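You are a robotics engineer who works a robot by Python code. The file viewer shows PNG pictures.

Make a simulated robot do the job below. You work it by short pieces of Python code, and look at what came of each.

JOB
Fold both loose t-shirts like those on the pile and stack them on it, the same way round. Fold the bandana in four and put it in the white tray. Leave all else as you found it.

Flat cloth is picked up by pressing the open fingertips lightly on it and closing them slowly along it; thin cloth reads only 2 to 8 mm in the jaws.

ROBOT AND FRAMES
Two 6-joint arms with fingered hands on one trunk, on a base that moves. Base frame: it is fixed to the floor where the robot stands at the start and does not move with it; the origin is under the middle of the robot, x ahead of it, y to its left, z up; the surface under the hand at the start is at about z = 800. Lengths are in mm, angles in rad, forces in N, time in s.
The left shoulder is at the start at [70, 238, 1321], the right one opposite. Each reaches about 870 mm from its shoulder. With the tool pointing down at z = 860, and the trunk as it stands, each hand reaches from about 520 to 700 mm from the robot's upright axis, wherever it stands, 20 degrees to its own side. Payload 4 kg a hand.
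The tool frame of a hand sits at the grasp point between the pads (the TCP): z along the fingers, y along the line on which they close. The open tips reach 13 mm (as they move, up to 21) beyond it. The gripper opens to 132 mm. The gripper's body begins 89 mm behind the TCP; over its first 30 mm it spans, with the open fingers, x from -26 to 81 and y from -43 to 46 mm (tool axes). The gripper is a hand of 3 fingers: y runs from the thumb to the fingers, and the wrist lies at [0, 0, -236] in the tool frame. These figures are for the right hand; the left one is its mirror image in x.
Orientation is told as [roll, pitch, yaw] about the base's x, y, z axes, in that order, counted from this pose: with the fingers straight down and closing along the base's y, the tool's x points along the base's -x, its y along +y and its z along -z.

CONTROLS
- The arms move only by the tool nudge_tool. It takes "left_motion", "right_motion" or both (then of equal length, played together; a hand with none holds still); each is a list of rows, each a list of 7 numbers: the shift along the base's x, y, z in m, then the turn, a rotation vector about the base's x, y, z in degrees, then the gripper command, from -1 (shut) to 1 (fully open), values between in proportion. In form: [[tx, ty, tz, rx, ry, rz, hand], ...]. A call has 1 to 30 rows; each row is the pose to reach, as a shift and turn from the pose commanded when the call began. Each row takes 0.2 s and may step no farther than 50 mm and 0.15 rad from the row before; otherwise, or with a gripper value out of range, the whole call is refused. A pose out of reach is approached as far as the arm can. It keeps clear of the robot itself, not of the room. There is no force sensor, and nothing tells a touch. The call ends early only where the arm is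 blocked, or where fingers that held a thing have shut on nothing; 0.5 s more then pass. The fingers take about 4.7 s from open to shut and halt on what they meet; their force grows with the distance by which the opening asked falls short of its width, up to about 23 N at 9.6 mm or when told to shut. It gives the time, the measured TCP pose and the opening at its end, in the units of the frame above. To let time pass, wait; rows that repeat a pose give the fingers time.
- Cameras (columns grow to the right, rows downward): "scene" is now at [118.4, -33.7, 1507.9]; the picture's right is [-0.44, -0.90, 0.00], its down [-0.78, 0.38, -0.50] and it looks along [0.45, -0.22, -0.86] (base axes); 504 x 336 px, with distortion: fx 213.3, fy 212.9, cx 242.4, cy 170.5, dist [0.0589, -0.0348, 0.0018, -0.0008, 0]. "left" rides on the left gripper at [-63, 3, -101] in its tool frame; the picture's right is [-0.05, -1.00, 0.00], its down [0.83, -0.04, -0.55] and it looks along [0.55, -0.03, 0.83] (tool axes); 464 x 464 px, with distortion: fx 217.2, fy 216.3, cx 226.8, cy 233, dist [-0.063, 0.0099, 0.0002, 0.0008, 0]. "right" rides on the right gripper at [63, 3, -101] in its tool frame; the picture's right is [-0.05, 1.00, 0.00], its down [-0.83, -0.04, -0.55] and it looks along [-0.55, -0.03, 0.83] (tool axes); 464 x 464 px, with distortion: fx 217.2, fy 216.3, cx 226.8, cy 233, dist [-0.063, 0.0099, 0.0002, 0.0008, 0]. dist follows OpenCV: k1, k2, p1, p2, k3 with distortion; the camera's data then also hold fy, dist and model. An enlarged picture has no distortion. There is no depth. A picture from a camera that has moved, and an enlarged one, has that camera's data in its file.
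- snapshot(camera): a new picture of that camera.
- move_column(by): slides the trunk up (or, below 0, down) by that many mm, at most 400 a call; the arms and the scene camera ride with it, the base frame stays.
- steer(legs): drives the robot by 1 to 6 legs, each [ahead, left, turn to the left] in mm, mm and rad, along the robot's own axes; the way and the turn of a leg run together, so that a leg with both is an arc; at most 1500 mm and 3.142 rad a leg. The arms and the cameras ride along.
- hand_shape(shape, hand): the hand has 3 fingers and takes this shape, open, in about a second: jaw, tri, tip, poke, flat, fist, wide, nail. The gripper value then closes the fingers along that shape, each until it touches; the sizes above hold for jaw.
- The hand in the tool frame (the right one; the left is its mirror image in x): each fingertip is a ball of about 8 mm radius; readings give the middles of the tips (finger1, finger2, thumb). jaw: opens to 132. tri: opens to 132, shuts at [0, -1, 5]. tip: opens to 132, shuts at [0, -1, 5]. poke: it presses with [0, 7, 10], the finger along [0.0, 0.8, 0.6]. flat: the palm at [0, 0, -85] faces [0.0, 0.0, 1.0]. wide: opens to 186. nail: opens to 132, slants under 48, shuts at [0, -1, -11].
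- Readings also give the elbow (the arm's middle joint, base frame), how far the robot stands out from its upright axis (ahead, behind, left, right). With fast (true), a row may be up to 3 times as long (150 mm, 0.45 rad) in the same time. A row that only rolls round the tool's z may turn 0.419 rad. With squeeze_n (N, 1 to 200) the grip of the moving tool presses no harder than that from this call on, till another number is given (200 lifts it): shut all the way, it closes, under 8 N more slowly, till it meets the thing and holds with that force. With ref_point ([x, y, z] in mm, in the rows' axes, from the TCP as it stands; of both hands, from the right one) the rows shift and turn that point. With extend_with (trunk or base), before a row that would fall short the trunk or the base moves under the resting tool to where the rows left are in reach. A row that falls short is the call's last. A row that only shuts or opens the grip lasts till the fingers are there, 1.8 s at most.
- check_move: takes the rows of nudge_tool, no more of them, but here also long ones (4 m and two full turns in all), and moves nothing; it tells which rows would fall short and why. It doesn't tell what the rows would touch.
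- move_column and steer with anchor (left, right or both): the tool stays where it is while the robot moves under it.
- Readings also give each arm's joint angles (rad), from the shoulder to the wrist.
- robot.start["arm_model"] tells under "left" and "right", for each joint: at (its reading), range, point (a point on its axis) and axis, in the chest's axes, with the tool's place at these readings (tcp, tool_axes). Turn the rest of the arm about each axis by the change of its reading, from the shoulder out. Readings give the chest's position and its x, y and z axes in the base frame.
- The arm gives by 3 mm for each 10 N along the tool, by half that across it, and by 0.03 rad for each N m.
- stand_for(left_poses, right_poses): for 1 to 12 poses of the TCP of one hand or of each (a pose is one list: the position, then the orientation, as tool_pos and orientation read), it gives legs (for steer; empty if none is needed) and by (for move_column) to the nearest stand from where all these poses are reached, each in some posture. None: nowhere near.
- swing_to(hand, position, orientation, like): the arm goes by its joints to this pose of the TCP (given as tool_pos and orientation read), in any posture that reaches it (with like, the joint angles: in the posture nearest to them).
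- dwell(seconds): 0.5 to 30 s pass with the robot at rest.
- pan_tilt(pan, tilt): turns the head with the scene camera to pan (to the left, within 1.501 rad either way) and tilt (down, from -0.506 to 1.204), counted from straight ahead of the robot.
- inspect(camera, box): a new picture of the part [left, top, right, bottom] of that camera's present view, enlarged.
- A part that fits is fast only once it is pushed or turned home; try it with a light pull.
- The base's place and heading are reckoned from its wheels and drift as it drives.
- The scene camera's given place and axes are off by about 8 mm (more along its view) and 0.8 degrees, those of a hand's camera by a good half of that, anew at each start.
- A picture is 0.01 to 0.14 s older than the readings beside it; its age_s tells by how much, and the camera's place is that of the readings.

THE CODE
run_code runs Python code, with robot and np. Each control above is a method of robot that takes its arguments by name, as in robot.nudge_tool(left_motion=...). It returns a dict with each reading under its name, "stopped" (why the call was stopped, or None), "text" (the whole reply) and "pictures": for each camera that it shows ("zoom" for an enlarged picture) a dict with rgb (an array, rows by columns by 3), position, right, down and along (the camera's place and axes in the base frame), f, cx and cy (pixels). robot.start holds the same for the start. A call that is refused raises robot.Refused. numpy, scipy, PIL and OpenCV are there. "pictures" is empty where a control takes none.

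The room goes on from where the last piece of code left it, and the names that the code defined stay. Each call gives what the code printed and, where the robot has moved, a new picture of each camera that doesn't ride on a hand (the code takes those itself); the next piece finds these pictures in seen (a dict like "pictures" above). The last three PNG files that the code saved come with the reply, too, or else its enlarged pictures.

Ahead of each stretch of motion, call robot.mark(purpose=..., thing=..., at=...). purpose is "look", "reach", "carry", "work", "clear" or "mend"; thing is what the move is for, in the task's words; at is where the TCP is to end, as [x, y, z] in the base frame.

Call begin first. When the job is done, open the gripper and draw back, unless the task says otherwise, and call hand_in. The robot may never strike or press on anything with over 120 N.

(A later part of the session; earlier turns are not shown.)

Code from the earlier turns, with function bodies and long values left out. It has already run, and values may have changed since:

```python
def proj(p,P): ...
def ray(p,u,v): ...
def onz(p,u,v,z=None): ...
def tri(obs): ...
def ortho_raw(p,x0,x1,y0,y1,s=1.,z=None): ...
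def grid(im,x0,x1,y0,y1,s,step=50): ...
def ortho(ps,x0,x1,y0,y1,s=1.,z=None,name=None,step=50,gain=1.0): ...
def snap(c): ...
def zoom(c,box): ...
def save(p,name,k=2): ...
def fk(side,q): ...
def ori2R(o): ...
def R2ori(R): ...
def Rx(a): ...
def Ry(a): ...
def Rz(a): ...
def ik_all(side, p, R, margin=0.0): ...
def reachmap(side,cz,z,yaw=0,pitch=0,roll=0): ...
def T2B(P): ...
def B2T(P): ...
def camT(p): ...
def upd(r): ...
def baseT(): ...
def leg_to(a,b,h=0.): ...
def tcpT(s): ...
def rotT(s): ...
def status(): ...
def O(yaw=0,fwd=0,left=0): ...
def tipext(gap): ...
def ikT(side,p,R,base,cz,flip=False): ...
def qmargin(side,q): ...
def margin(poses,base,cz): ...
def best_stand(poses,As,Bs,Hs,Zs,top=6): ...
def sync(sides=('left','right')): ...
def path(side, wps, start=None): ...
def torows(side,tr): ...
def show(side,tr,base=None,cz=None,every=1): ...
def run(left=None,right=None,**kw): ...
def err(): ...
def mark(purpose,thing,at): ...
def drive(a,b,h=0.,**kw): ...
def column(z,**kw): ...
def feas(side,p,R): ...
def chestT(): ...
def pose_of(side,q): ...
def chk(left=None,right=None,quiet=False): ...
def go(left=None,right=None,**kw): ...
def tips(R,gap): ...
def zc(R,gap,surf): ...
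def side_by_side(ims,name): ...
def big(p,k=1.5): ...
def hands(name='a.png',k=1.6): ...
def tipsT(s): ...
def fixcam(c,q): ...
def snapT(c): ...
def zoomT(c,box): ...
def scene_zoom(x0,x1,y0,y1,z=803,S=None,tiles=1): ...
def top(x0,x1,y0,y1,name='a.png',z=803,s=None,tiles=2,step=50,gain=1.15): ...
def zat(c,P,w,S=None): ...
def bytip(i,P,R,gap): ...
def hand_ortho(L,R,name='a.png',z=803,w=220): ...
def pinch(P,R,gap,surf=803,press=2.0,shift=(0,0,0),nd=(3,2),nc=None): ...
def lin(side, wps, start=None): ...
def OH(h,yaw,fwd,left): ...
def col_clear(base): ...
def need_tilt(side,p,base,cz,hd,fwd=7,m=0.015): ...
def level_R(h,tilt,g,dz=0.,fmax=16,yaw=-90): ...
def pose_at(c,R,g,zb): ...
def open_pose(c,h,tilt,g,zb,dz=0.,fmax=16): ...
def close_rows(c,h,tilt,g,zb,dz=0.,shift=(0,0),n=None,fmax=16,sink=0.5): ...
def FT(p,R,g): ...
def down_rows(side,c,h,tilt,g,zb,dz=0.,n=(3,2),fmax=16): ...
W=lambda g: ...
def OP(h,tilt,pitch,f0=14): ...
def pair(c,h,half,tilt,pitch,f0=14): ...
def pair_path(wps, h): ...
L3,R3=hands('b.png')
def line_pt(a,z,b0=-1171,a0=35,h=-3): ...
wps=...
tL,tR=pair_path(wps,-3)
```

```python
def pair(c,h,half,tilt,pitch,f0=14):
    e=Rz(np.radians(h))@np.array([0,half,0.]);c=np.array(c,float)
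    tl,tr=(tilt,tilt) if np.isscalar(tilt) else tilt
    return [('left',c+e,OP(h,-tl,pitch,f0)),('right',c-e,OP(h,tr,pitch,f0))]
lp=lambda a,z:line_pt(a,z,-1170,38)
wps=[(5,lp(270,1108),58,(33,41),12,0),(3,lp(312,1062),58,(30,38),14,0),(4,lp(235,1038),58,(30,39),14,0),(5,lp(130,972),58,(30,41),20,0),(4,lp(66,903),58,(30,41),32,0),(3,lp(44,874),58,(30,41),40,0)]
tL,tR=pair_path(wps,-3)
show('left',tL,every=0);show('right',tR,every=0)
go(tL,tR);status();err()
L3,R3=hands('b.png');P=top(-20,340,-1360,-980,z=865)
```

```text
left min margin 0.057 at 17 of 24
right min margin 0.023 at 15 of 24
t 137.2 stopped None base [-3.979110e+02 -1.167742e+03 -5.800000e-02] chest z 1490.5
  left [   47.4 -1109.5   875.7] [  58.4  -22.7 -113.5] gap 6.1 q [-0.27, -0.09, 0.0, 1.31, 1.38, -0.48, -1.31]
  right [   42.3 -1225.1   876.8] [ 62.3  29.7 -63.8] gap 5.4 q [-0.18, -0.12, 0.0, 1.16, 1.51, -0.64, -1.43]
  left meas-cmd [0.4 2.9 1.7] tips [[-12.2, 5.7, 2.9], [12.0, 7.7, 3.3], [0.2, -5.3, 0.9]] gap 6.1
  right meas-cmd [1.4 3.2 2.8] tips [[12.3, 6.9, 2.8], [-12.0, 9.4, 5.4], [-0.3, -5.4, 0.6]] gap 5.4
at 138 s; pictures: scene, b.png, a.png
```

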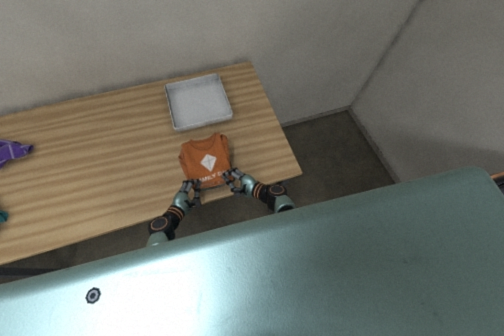

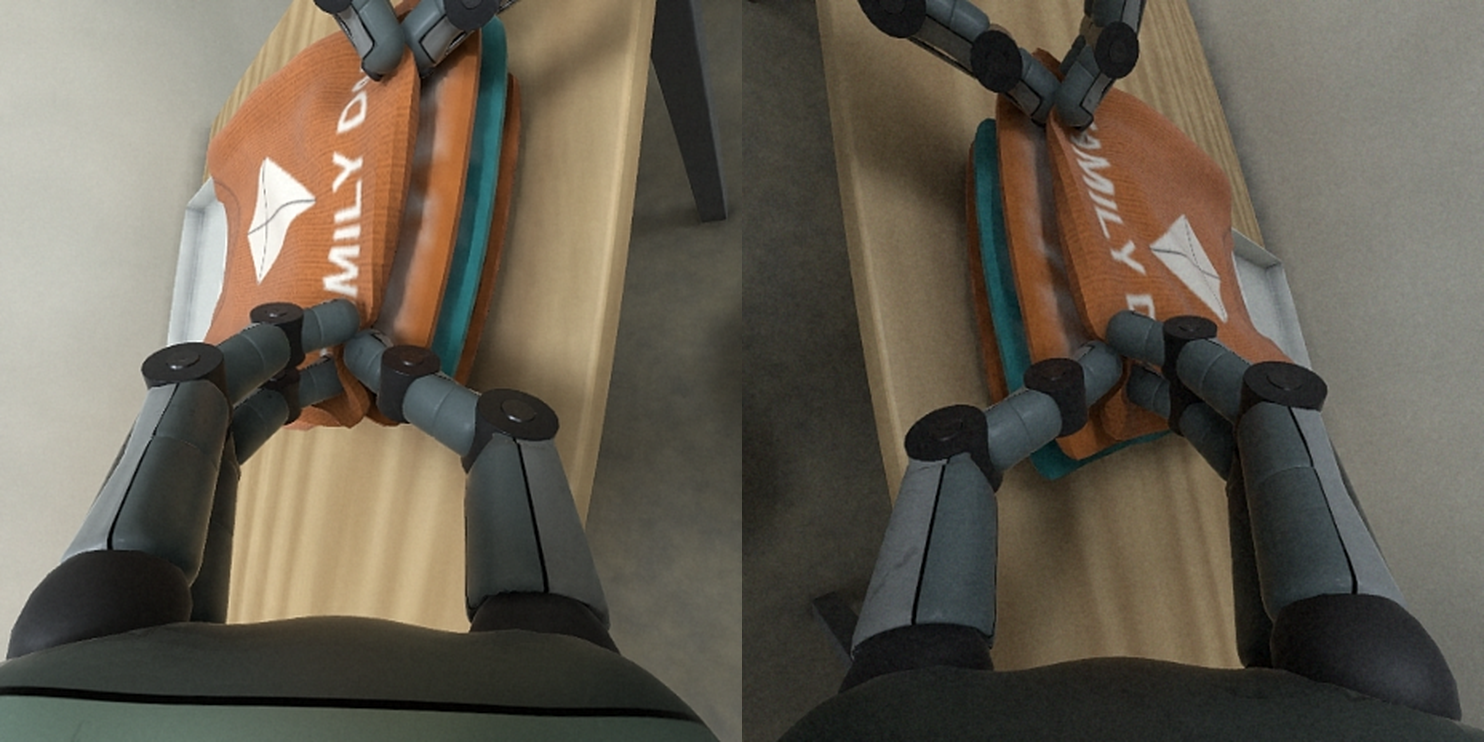

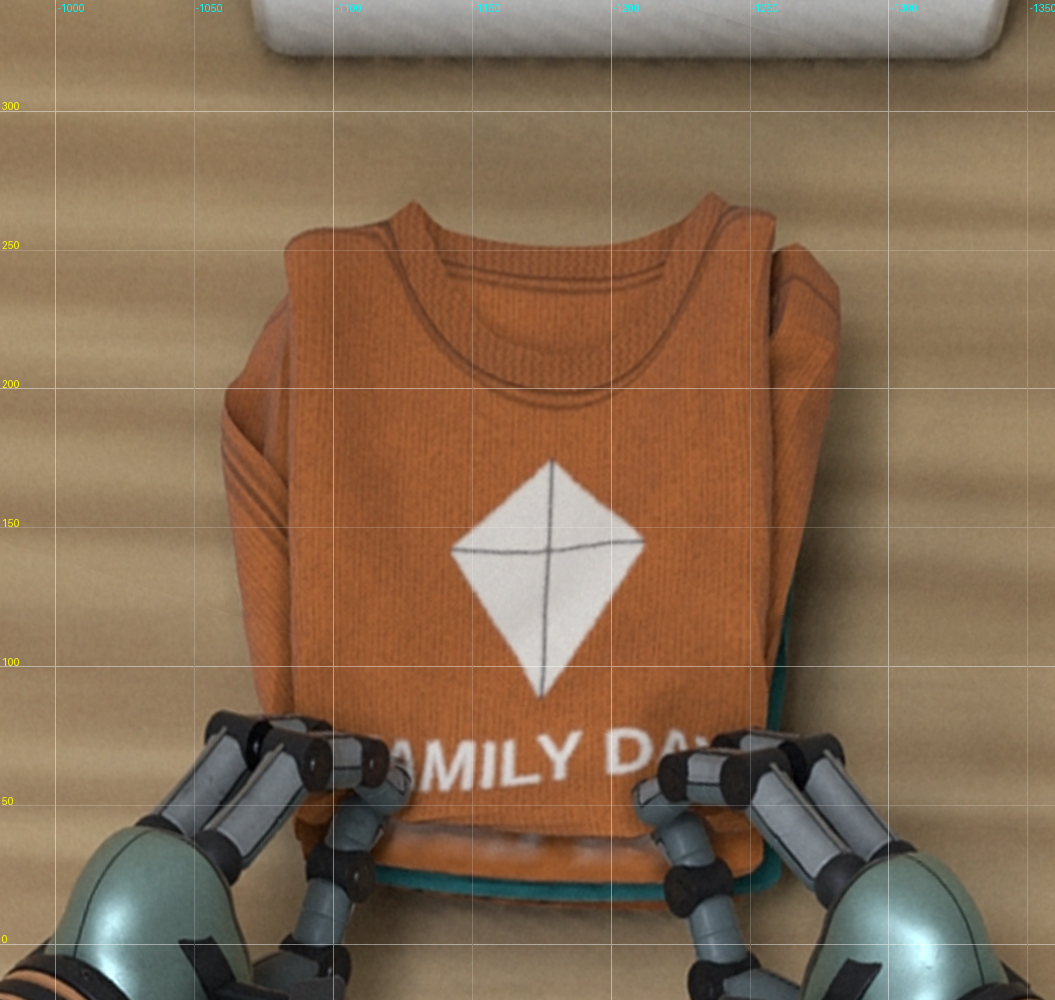

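```python
mark('clear','orange t-shirt on the pile',(-5,-1170,900))
wps=[(5,lp(49,882),58,(30,41),40,24),(3,lp(5,890),62,(30,41),38,30)]
tL,tR=pair_path(wps,-3)
go(tL,tR);status()
L3,R3=hands('b.png');P=top(-20,340,-1360,-980,z=865)
```

```text
t 140.2 stopped None base [-3.980080e+02 -1.167766e+03 -5.800000e-02] chest z 1490.2
  left [    7.8 -1103.9   889.6] [  56.2  -23.1 -112.5] gap 29.2 q [-0.41, -0.1, 0.0, 1.49, 1.24, -0.51, -1.16]
  right [    1.4 -1227.1   890.6] [ 60.1  30.7 -65.1] gap 29.9 q [-0.33, -0.13, 0.0, 1.36, 1.39, -0.66, -1.29]
at 141 s; pictures: scene, b.png, a.png
```

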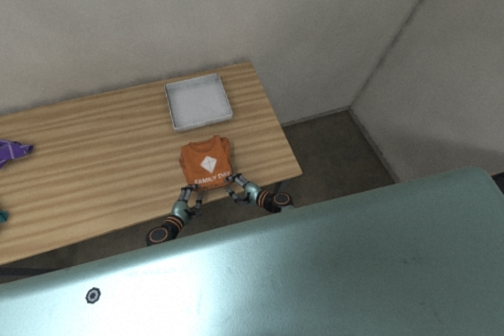

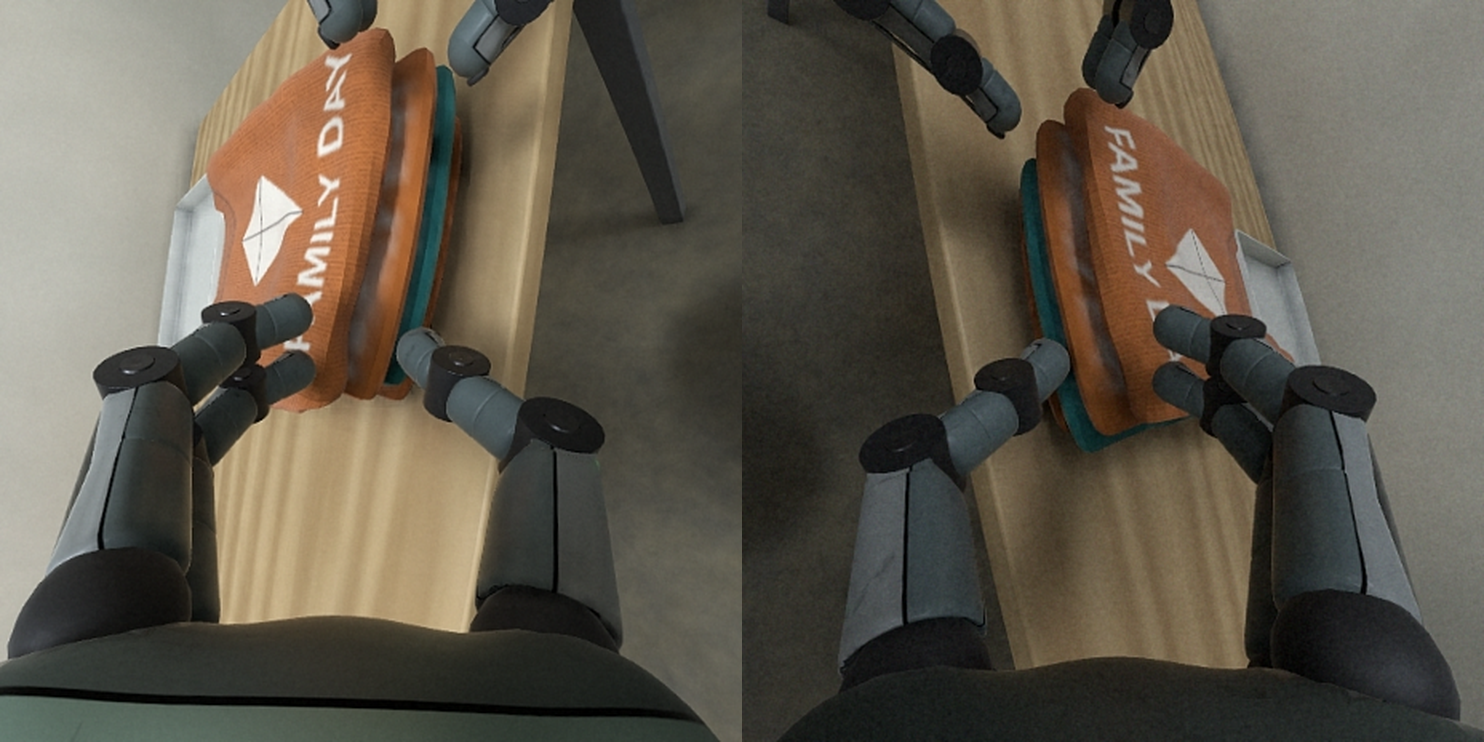

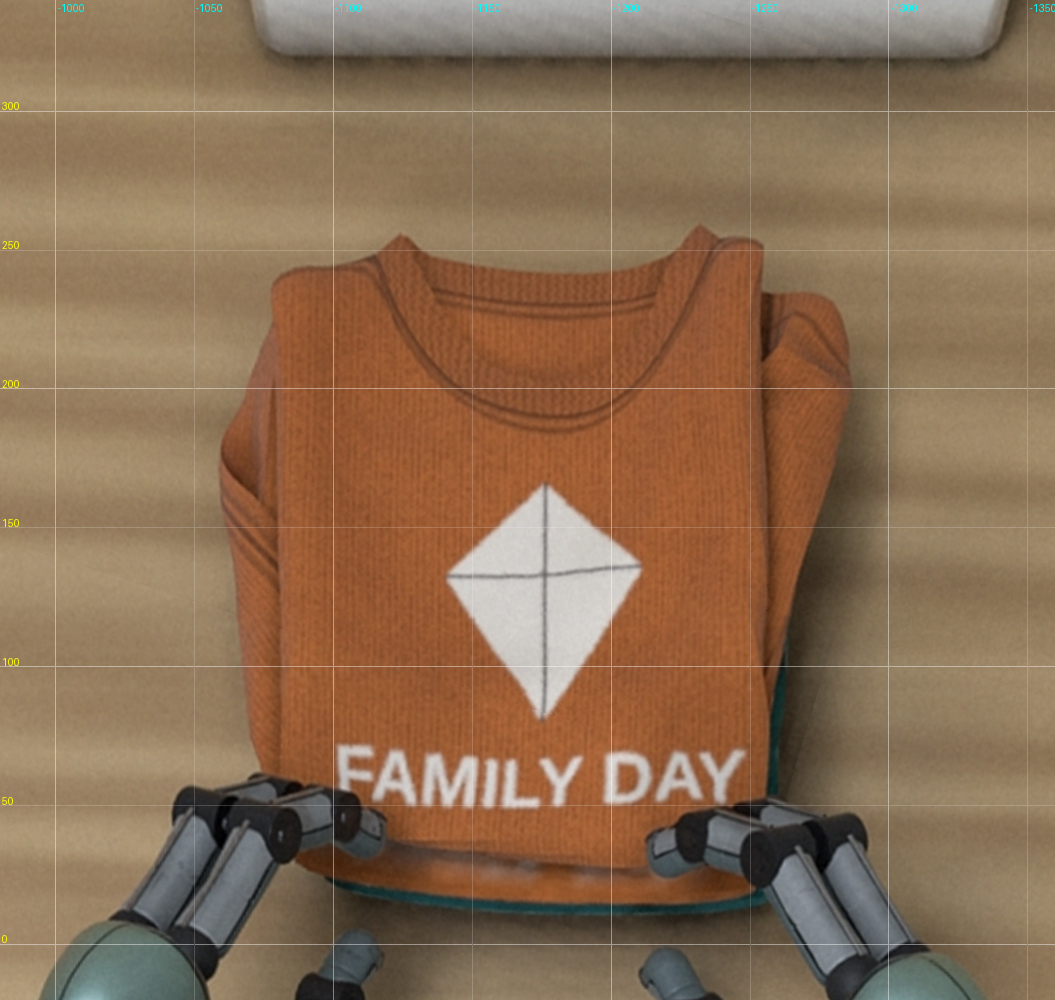

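```python
mark('reach','orange t-shirt, bulging sides',(175,-1170,880))
tL=path('left',[(4,(0,-1055,900),OP(-2,-36,24,10),40),(5,(45,-1015,885),O(-90,6,-45),50)])
tR=path('right',[(4,(0,-1280,900),OP(-2,43,24,10),40),(5,(70,-1330,885),O(-90,6,45),50)])
show('left',tL,every=0);show('right',tR,every=0)
go(tL,tR);b=baseT();drive(b[0]+120,b[1],0-0.03);status()
L3,R3=hands('b.png');P=top(-20,340,-1360,-980,z=865)
side_by_side([big(zoomT('left',[100,0,400,260]),1.6),big(zoomT('right',[70,0,370,260]),1.6)],'c.png')
```

```text
left min margin 0.114 at 0 of 9
right min margin 0.091 at 0 of 9
t 145.2 stopped None base [-2.808190e+02 -1.168841e+03 -2.900000e-02] chest z 1490.2
  left [  164.2 -1001.6   883.4] [  5.8 -45.  -88.1] gap 49.0 q [0.04, 0.23, 0.0, 1.2, 1.08, -1.26, -0.26]
  right [  195.3 -1314.9   884.2] [  6.   44.9 -88.5] gap 49.7 q [0.24, 0.12, 0.0, 0.98, 0.94, -1.31, -0.35]
at 145 s; pictures: scene, b.png, a.png, c.png
```

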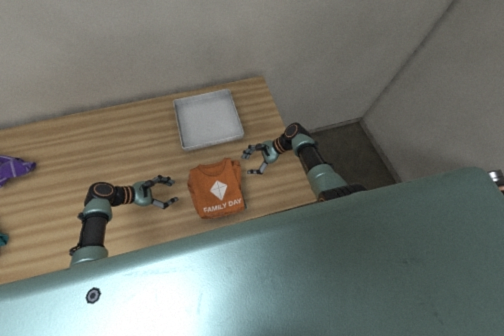

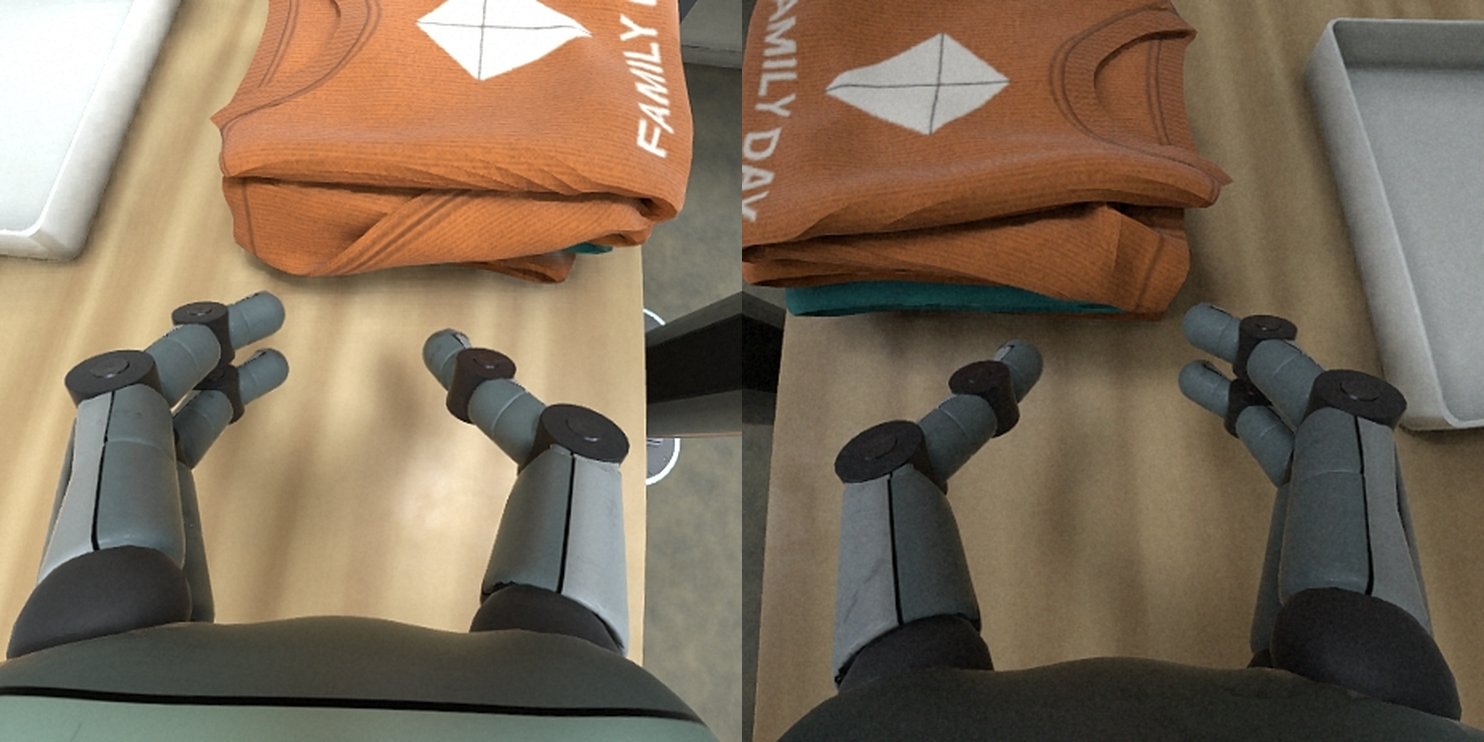

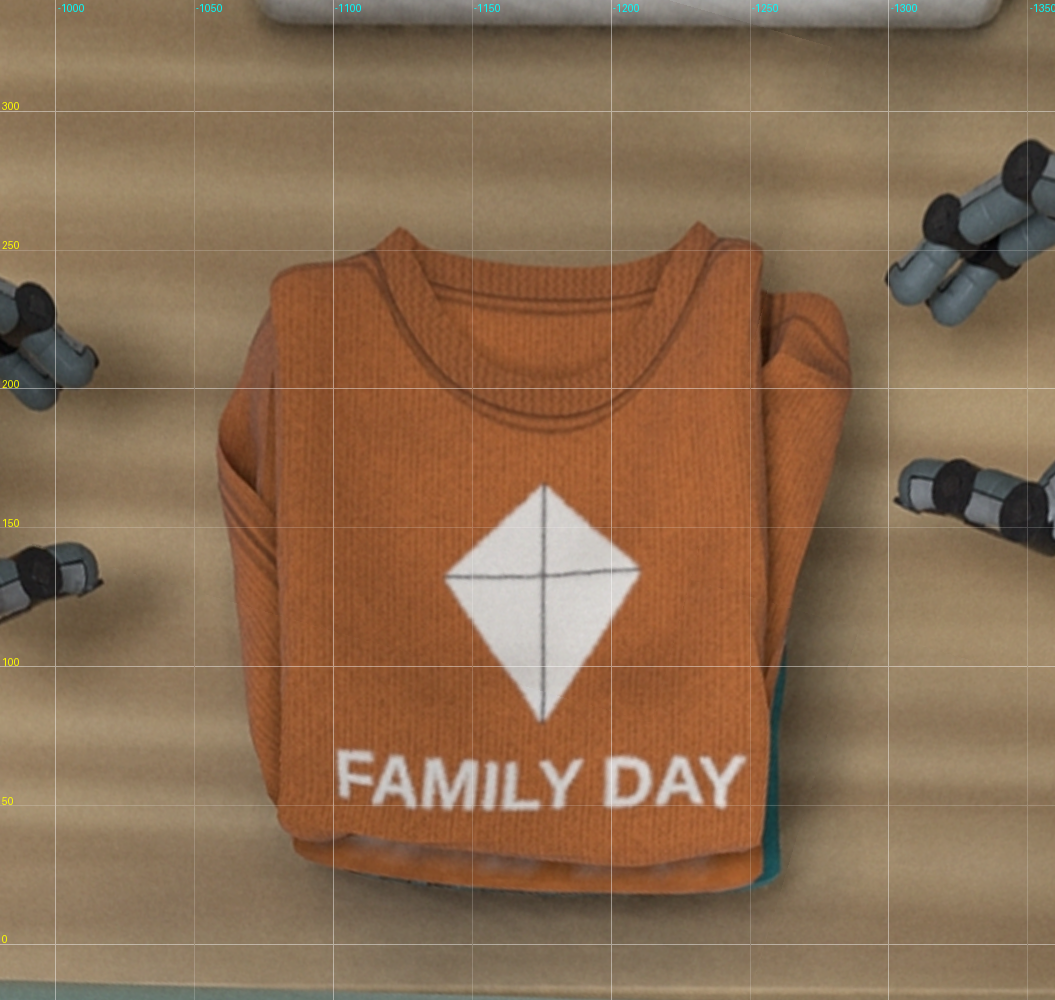

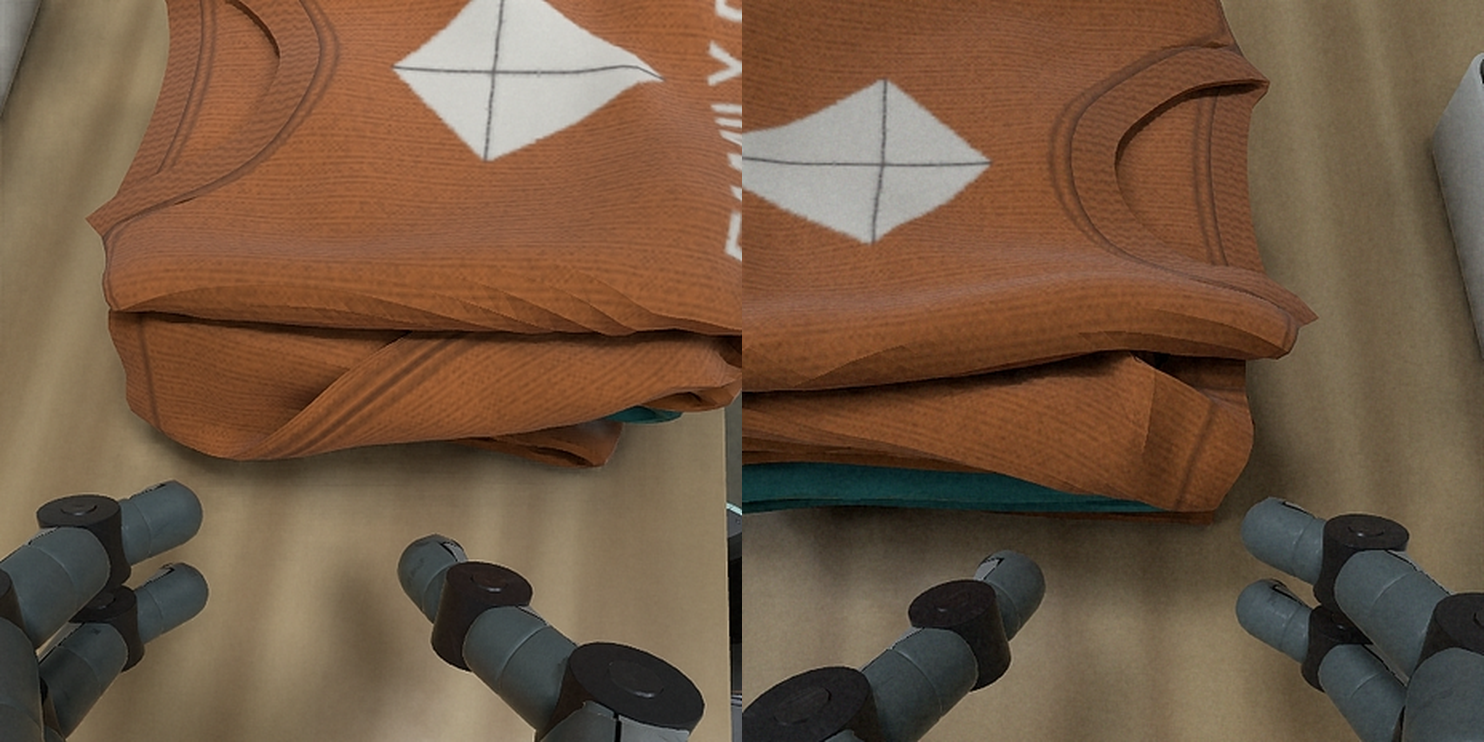

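```python
ZL=zoomT('left',[100,0,400,260]);ZR=zoomT('right',[70,0,370,260]);S=snapT('scene')
def tri2(Pplane,p,u,v,S=S):
    uv=proj(S,np.array(Pplane,float));X,e=tri([(S,uv[0],uv[1]),(p,u,v)]);return X.round(1),np.round(e,1)
print('seam out',tri2((178,-1059,865),ZL,262/1.6,455/1.6))
print('seam in',tri2((135,-1079,865),ZL,420/1.6,337/1.6))
print('collar l',tri2((258,-1124,865),ZL,87/1.6,218/1.6))
print('kite l',tri2((132,-1140,865),ZL,487/1.6,160/1.6))
print('shoulder l',tri2((240,-1079,865),ZL,112/1.6,305/1.6))
print('collar r',tri2((260,-1231,865),ZR,(1316-742)/1.6,320/1.6))
print('kite r',tri2((135,-1211,865),ZR,(873-742)/1.6,243/1.6))
print('bulge r',tri2((201,-1287,865),ZR,(1145-742)/1.6,497/1.6))
print('bulge r top',tri2((212,-1260,865),ZR,(1135-742)/1.6,357/1.6))
print('shoulder r',tri2((251,-1255,865),ZR,(1292-742)/1.6,350/1.6))
for z in (830,840,850,860):print(z,[onz(ZL,u/1.6,v/1.6,z).round()[:2].tolist() for u,v in((130,410),(160,435),(215,458))])
save(zat('scene',(160,-1170,865),330),'a.png',2.5)
```

```text
seam out (array([  189. , -1054.5,   837.4]), array([0.2, 1.1]))
seam in (array([  137.3, -1080.7,   867.8]), array([0.9, 7.4]))
collar l (array([  259.5, -1123.8,   860.4]), array([0.2, 1.6]))
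kite l (array([  127.4, -1140.5,   876.1]), array([0.1, 1.1]))
shoulder l (array([  235.3, -1080.2,   872.2]), array([0.2, 2.3]))
collar r (array([  257.7, -1230.8,   869.6]), array([0. , 0.4]))
kite r (array([  129. , -1210.4,   881.9]), array([0.1, 0.7]))
bulge r (array([  199.1, -1286. ,   870.4]), array([0.1, 1.4]))
bulge r top (array([  198.7, -1257.7,   892.5]), array([0.1, 1.3]))
shoulder r (array([  240.6, -1253.3,   885.9]), array([0.1, 0.9]))
830 [[244.0, -1070.0], [230.0, -1061.0], [207.0, -1055.0]]
840 [[238.0, -1064.0], [225.0, -1056.0], [204.0, -1050.0]]
850 [[233.0, -1059.0], [221.0, -1051.0], [201.0, -1045.0]]
860 [[228.0, -1053.0], [216.0, -1046.0], [198.0, -1040.0]]
at 145 s; pictures: a.png
```

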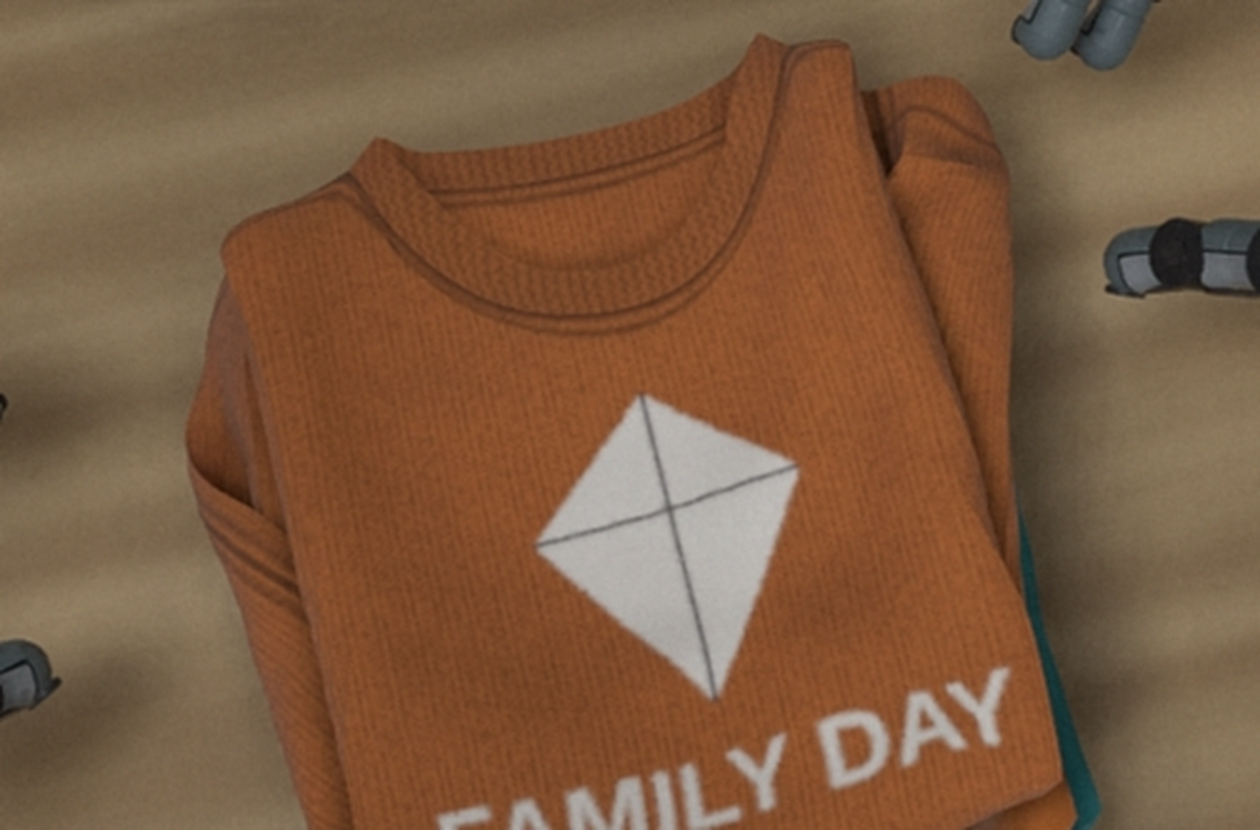

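```python
def byf(P,R,gap=132): return np.array(P,float)-tips(R,gap)[:2].mean(0)
TLr=O(0,5,-45);TRr=O(-180,5,45)
tL=path('left',[(7,(195,-1015,915),O(-45,5,-45),95),(7,byf((212,-1025,840),TLr),TLr,132),(3,byf((212,-1030,816),TLr),TLr,132)])
tR=path('right',[(7,(200,-1315,930),O(-135,5,45),95),(7,byf((205,-1318,885),TRr),TRr,132),(3,byf((205,-1312,867),TRr),TRr,132)])
show('left',tL,every=4);show('right',tR,every=4);chk(tL,tR)
for s,t in(('left',tL),('right',tR)):
    print(s,[ (tips(R,g)+p).round().tolist() for p,R,g in t[3::4]])
```

```text
l 0 [  170. -1002.   891.] step 9 0.11 gap 56 m 0.40 [0.08, 0.23, 0.0, 1.17, 1.07, -1.28, -0.14]
l 4 [  188. -1009.   912.] step 6 0.11 gap 82 m 0.39 [0.13, 0.22, 0.0, 1.18, 1.03, -1.34, 0.35]
l 8 [  201. -1029.   913.] step 9 0.11 gap 106 m 0.34 [0.19, 0.17, 0.0, 1.13, 0.99, -1.34, 0.8]
l 12 [  211. -1069.   900.] step 9 0.11 gap 127 m 0.25 [0.23, 0.08, 0.0, 1.04, 0.91, -1.29, 1.23]
l 16 [  212. -1079.   872.] step 10 0.00 gap 132 m 0.23 [0.29, 0.06, 0.0, 0.86, 0.92, -1.21, 1.25]
left min margin 0.228 at 16 of 17
r 0 [  196. -1315.   893.] step 9 0.11 gap 56 m 0.29 [0.26, 0.12, 0.0, 0.97, 0.94, -1.32, -0.22]
r 4 [  199. -1315.   922.] step 6 0.11 gap 82 m 0.30 [0.23, 0.13, 0.0, 1.12, 0.93, -1.39, 0.33]
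r 8 [  202. -1307.   935.] step 6 0.11 gap 106 m 0.28 [0.22, 0.11, 0.0, 1.17, 0.91, -1.41, 0.83]
r 12 [  204. -1274.   941.] step 7 0.11 gap 127 m 0.21 [0.22, 0.04, 0.0, 1.2, 0.84, -1.41, 1.32]
r 16 [  205. -1263.   923.] step 8 0.00 gap 132 m 0.19 [0.23, 0.02, 0.0, 1.12, 0.83, -1.36, 1.39]
right min margin 0.188 at 16 of 17
every row is in reach
left [[[220.0, -986.0, 886.0], [231.0, -1000.0, 902.0], [142.0, -1027.0, 917.0]], [[225.0, -985.0, 875.0], [244.0, -994.0, 887.0], [162.0, -1058.0, 942.0]], [[214.0, -1015.0, 852.0], [237.0, -1017.0, 857.0], [194.0, -1113.0, 948.0]], [[200.0, -1030.0, 825.0], [224.0, -1029.0, 826.0], [212.0, -1134.0, 932.0]]]
right [[[245.0, -1320.0, 909.0], [235.0, -1335.0, 893.0], [156.0, -1295.0, 925.0]], [[247.0, -1339.0, 905.0], [228.0, -1348.0, 893.0], [164.0, -1275.0, 960.0]], [[231.0, -1325.0, 892.0], [208.0, -1327.0, 887.0], [189.0, -1229.0, 984.0]], [[217.0, -1314.0, 876.0], [193.0, -1312.0, 875.0], [205.0, -1209.0, 981.0]]]
at 145 s; pictures: scene
```

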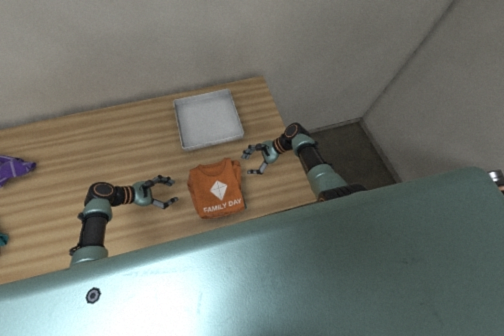

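```python
go(tL,tR);err();print(tipsT('left').round(),tipsT('right').round())
L3,R3=hands('b.png');save(zat('scene',(160,-1170,865),400),'a.png',2.5)
```

```text
  left meas-cmd [-2.6  1.3  1. ] tips [[-11.9, 73.8, 5.1], [11.8, 73.6, 4.6], [0.1, -74.6, 4.5]] gap 132.1
  right meas-cmd [-1.6 -0.   0.7] tips [[11.9, 74.2, 6.0], [-11.7, 74.6, 5.6], [0.0, -75.0, 4.1]] gap 131.8
[[  222. -1028.   818.]
 [  198. -1029.   817.]
 [  209. -1134.   922.]] [[  215. -1312.   868.]
 [  192. -1311.   866.]
 [  203. -1207.   974.]]
at 150 s; pictures: scene, b.png, a.png
```

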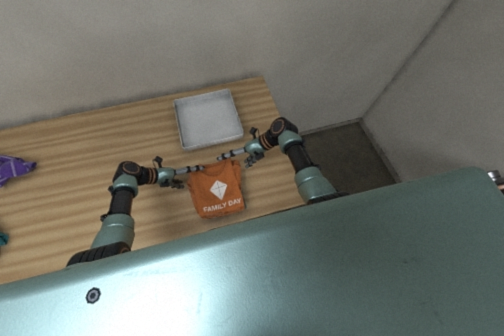

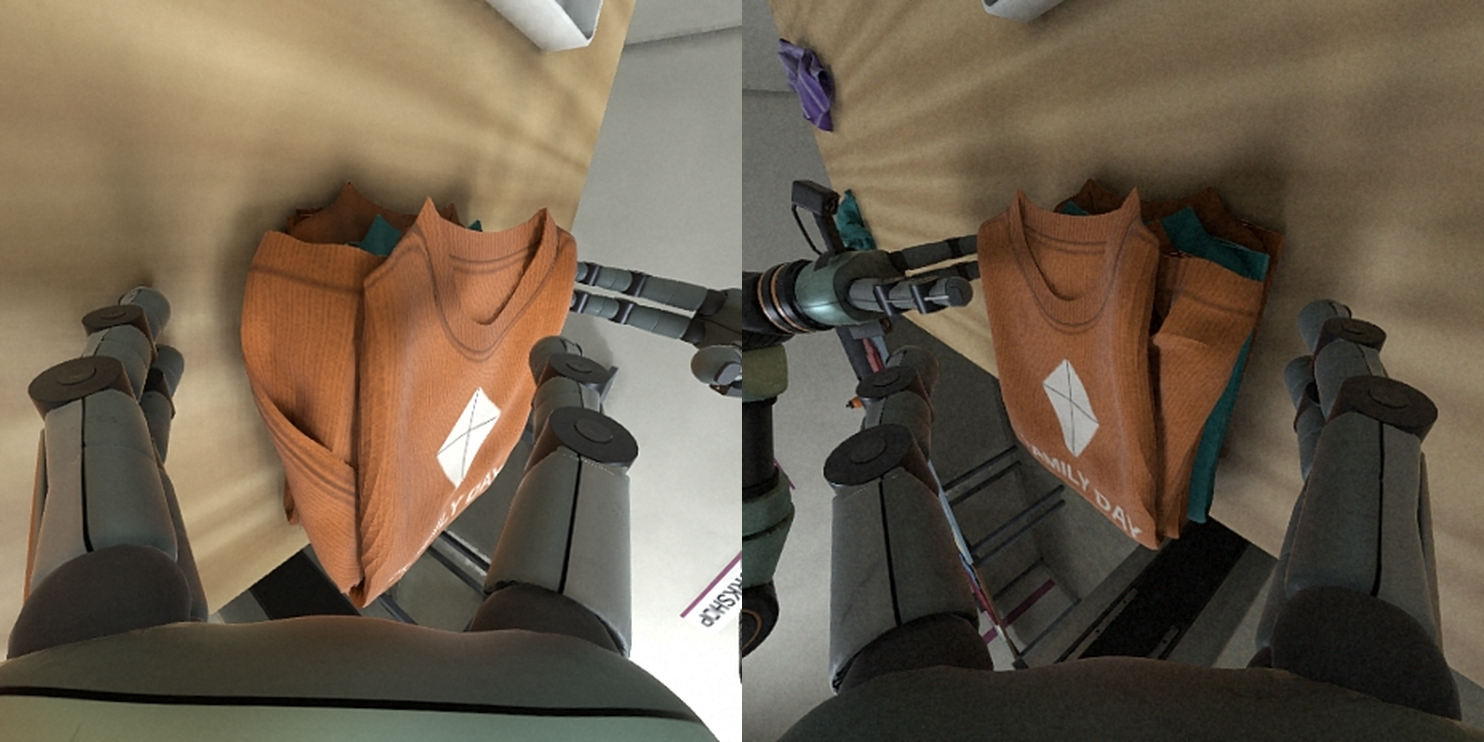

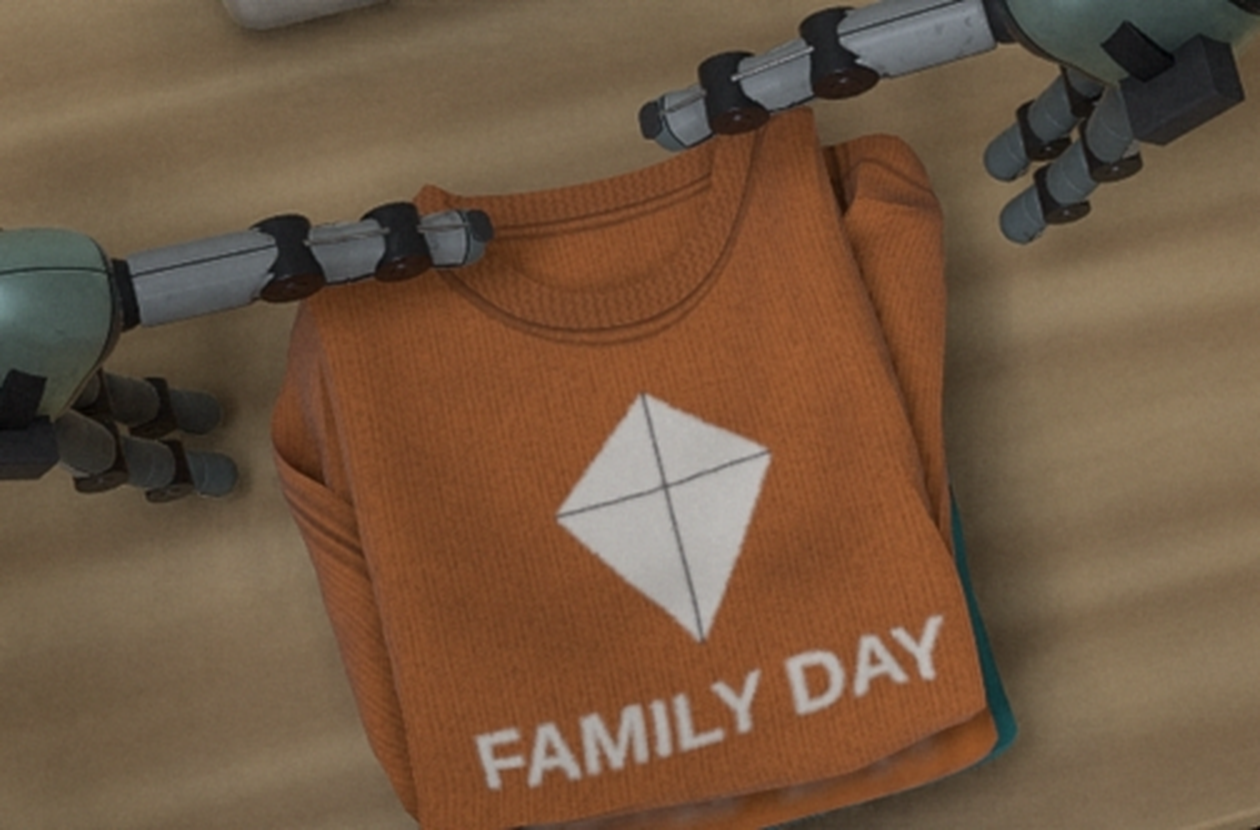

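```python
Z2=zoomT('left',[120,100,330,330]);save(Z2,'a.png',2)
for a,b_ in (((268,232),(130,412)),((255,262),(160,435)),((262,400),(262,455)),((366,282),(112,305))):
    X,e=tri([(L3,a[0]/1.6,a[1]/1.6),(ZL,b_[0]/1.6,b_[1]/1.6)]);print(X.round(),np.round(e,1))
```

```text
[  244. -1071.   830.] [2.2 2.1]
[  233. -1066.   825.] [3.6 3.5]
[  187. -1052.   846.] [3.8 4.2]
[  233. -1079.   874.] [0.6 0.7]
at 150 s; pictures: a.png
```

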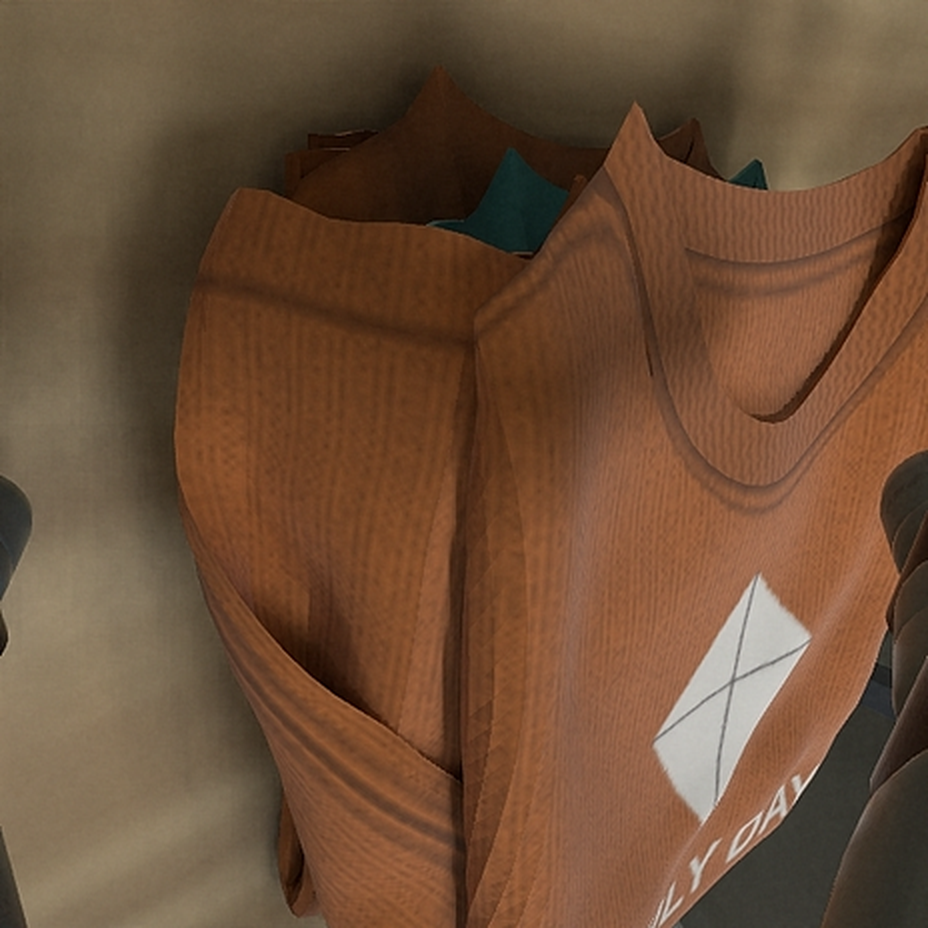

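```python
mark('work','orange t-shirt, tuck in the sides',(205,-1147,920))
tL=path('left',[(2,byf((207,-1040,811),TLr),TLr,132),(4,byf((207,-1064,811),TLr),TLr,132),(3,byf((207,-1064,815),TLr),TLr,132),(5,byf((207,-1066,862),TLr),TLr,132),(5,byf((207,-1098,865),TLr),TLr,132)])
tR=path('right',[(6,byf((203,-1258,866),TRr),TRr,132),(4,byf((203,-1315,864),TRr),TRr,132),(3,byf((203,-1335,880),TRr),TRr,132)])
show('left',tL,every=0);show('right',tR,every=0)
go(tL,tR);err()
L3,R3=hands('b.png');save(zat('scene',(160,-1170,865),400),'a.png',2.5)
```

```text
left min margin 0.094 at 18 of 19
right min margin 0.077 at 5 of 13
  left meas-cmd [-1.6  0.5  1.1] tips [[-11.9, 73.8, 5.1], [11.8, 73.6, 4.6], [0.1, -74.6, 4.5]] gap 131.8
  right meas-cmd [-1.8 -0.3  0.6] tips [[12.8, 74.2, 5.1], [-11.7, 74.6, 5.6], [0.0, -75.0, 4.1]] gap 131.4
at 154 s; pictures: scene, b.png, a.png
```

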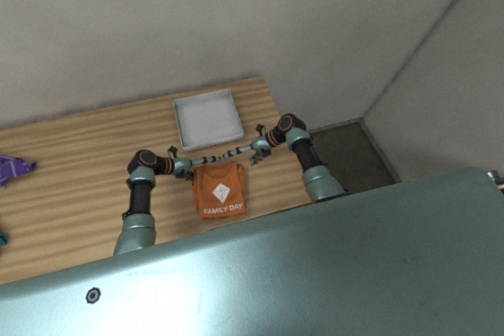

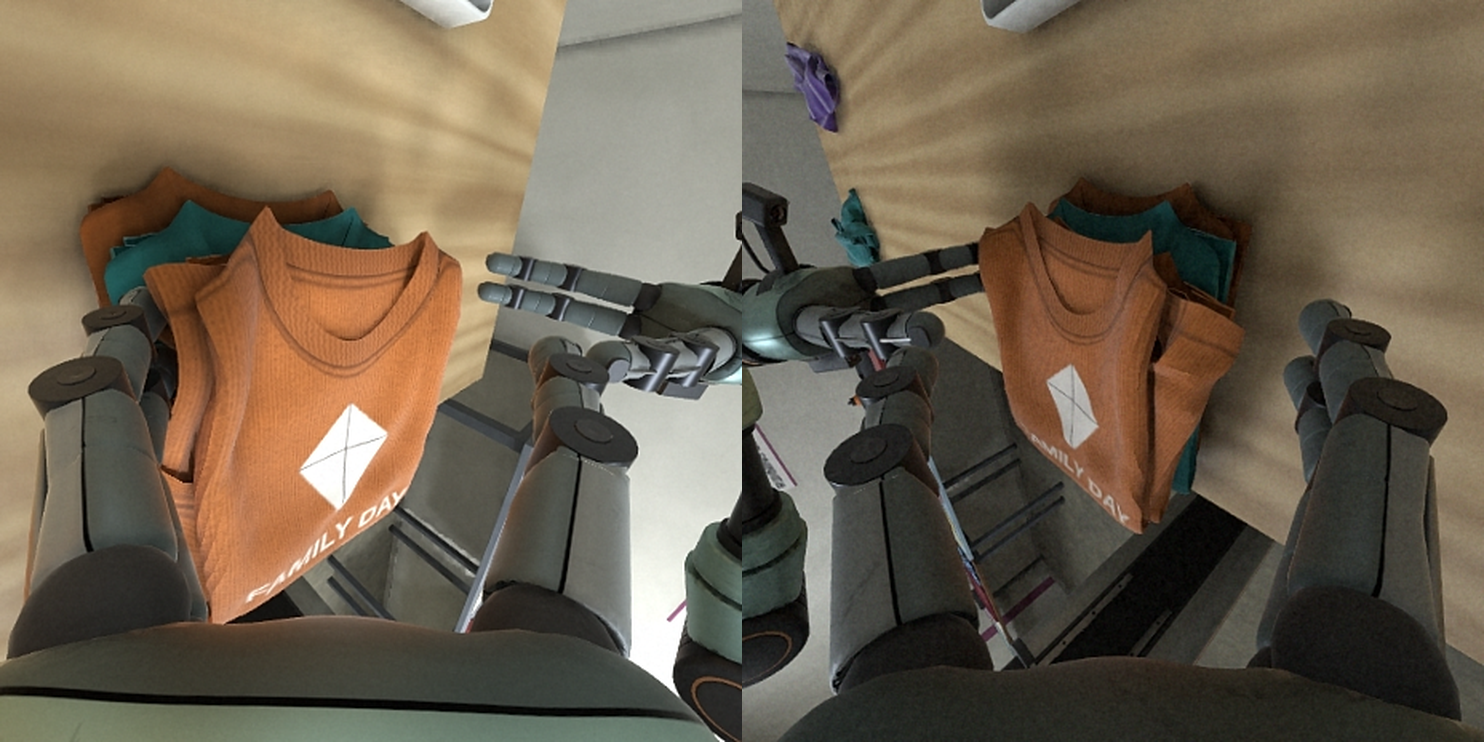

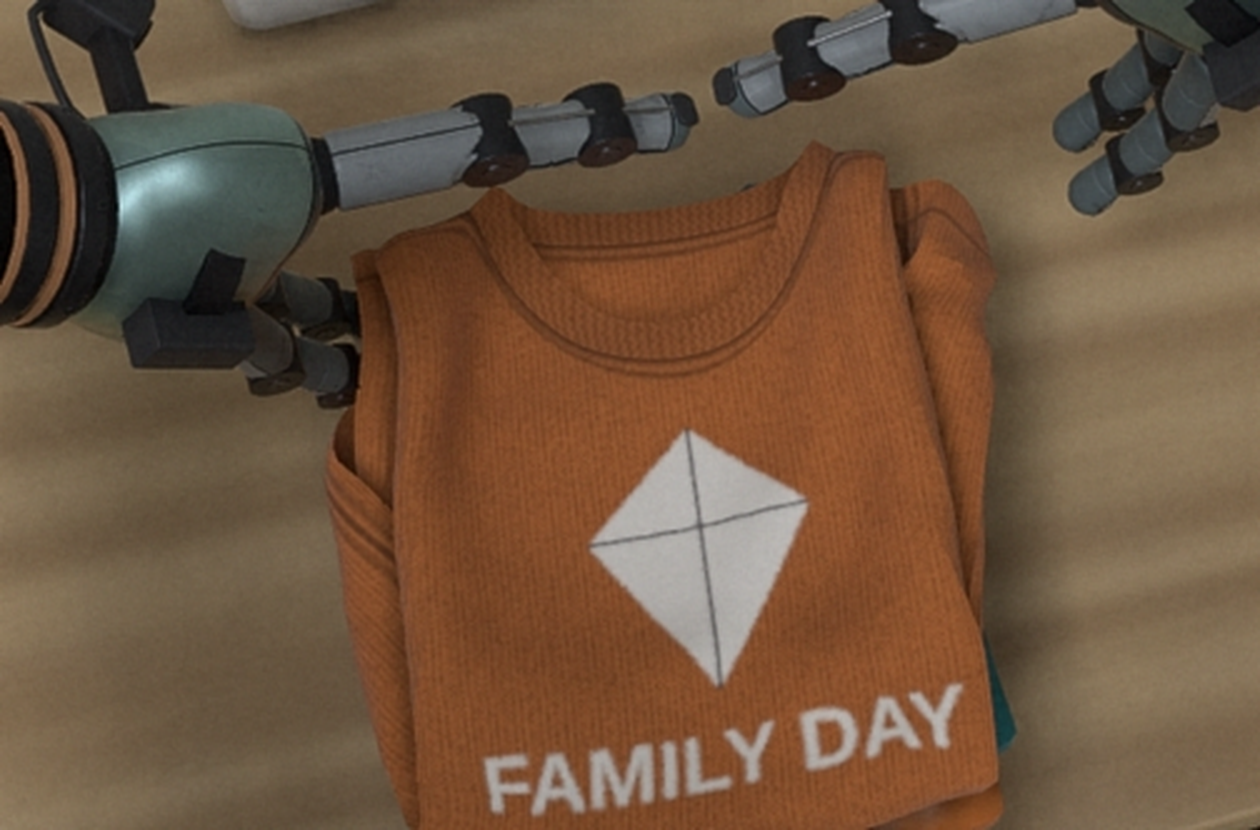

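```python
P=top(-20,340,-1360,-980,z=865)
side_by_side([big(zoomT('left',[30,90,310,400]),1.6),big(zoomT('right',[130,90,350,350]),1.6)],'c.png')
print(tipsT('left').round())
```

```text
[[  218. -1097.   867.]
 [  194. -1098.   866.]
 [  205. -1203.   971.]]
at 154 s; pictures: a.png, c.png
```

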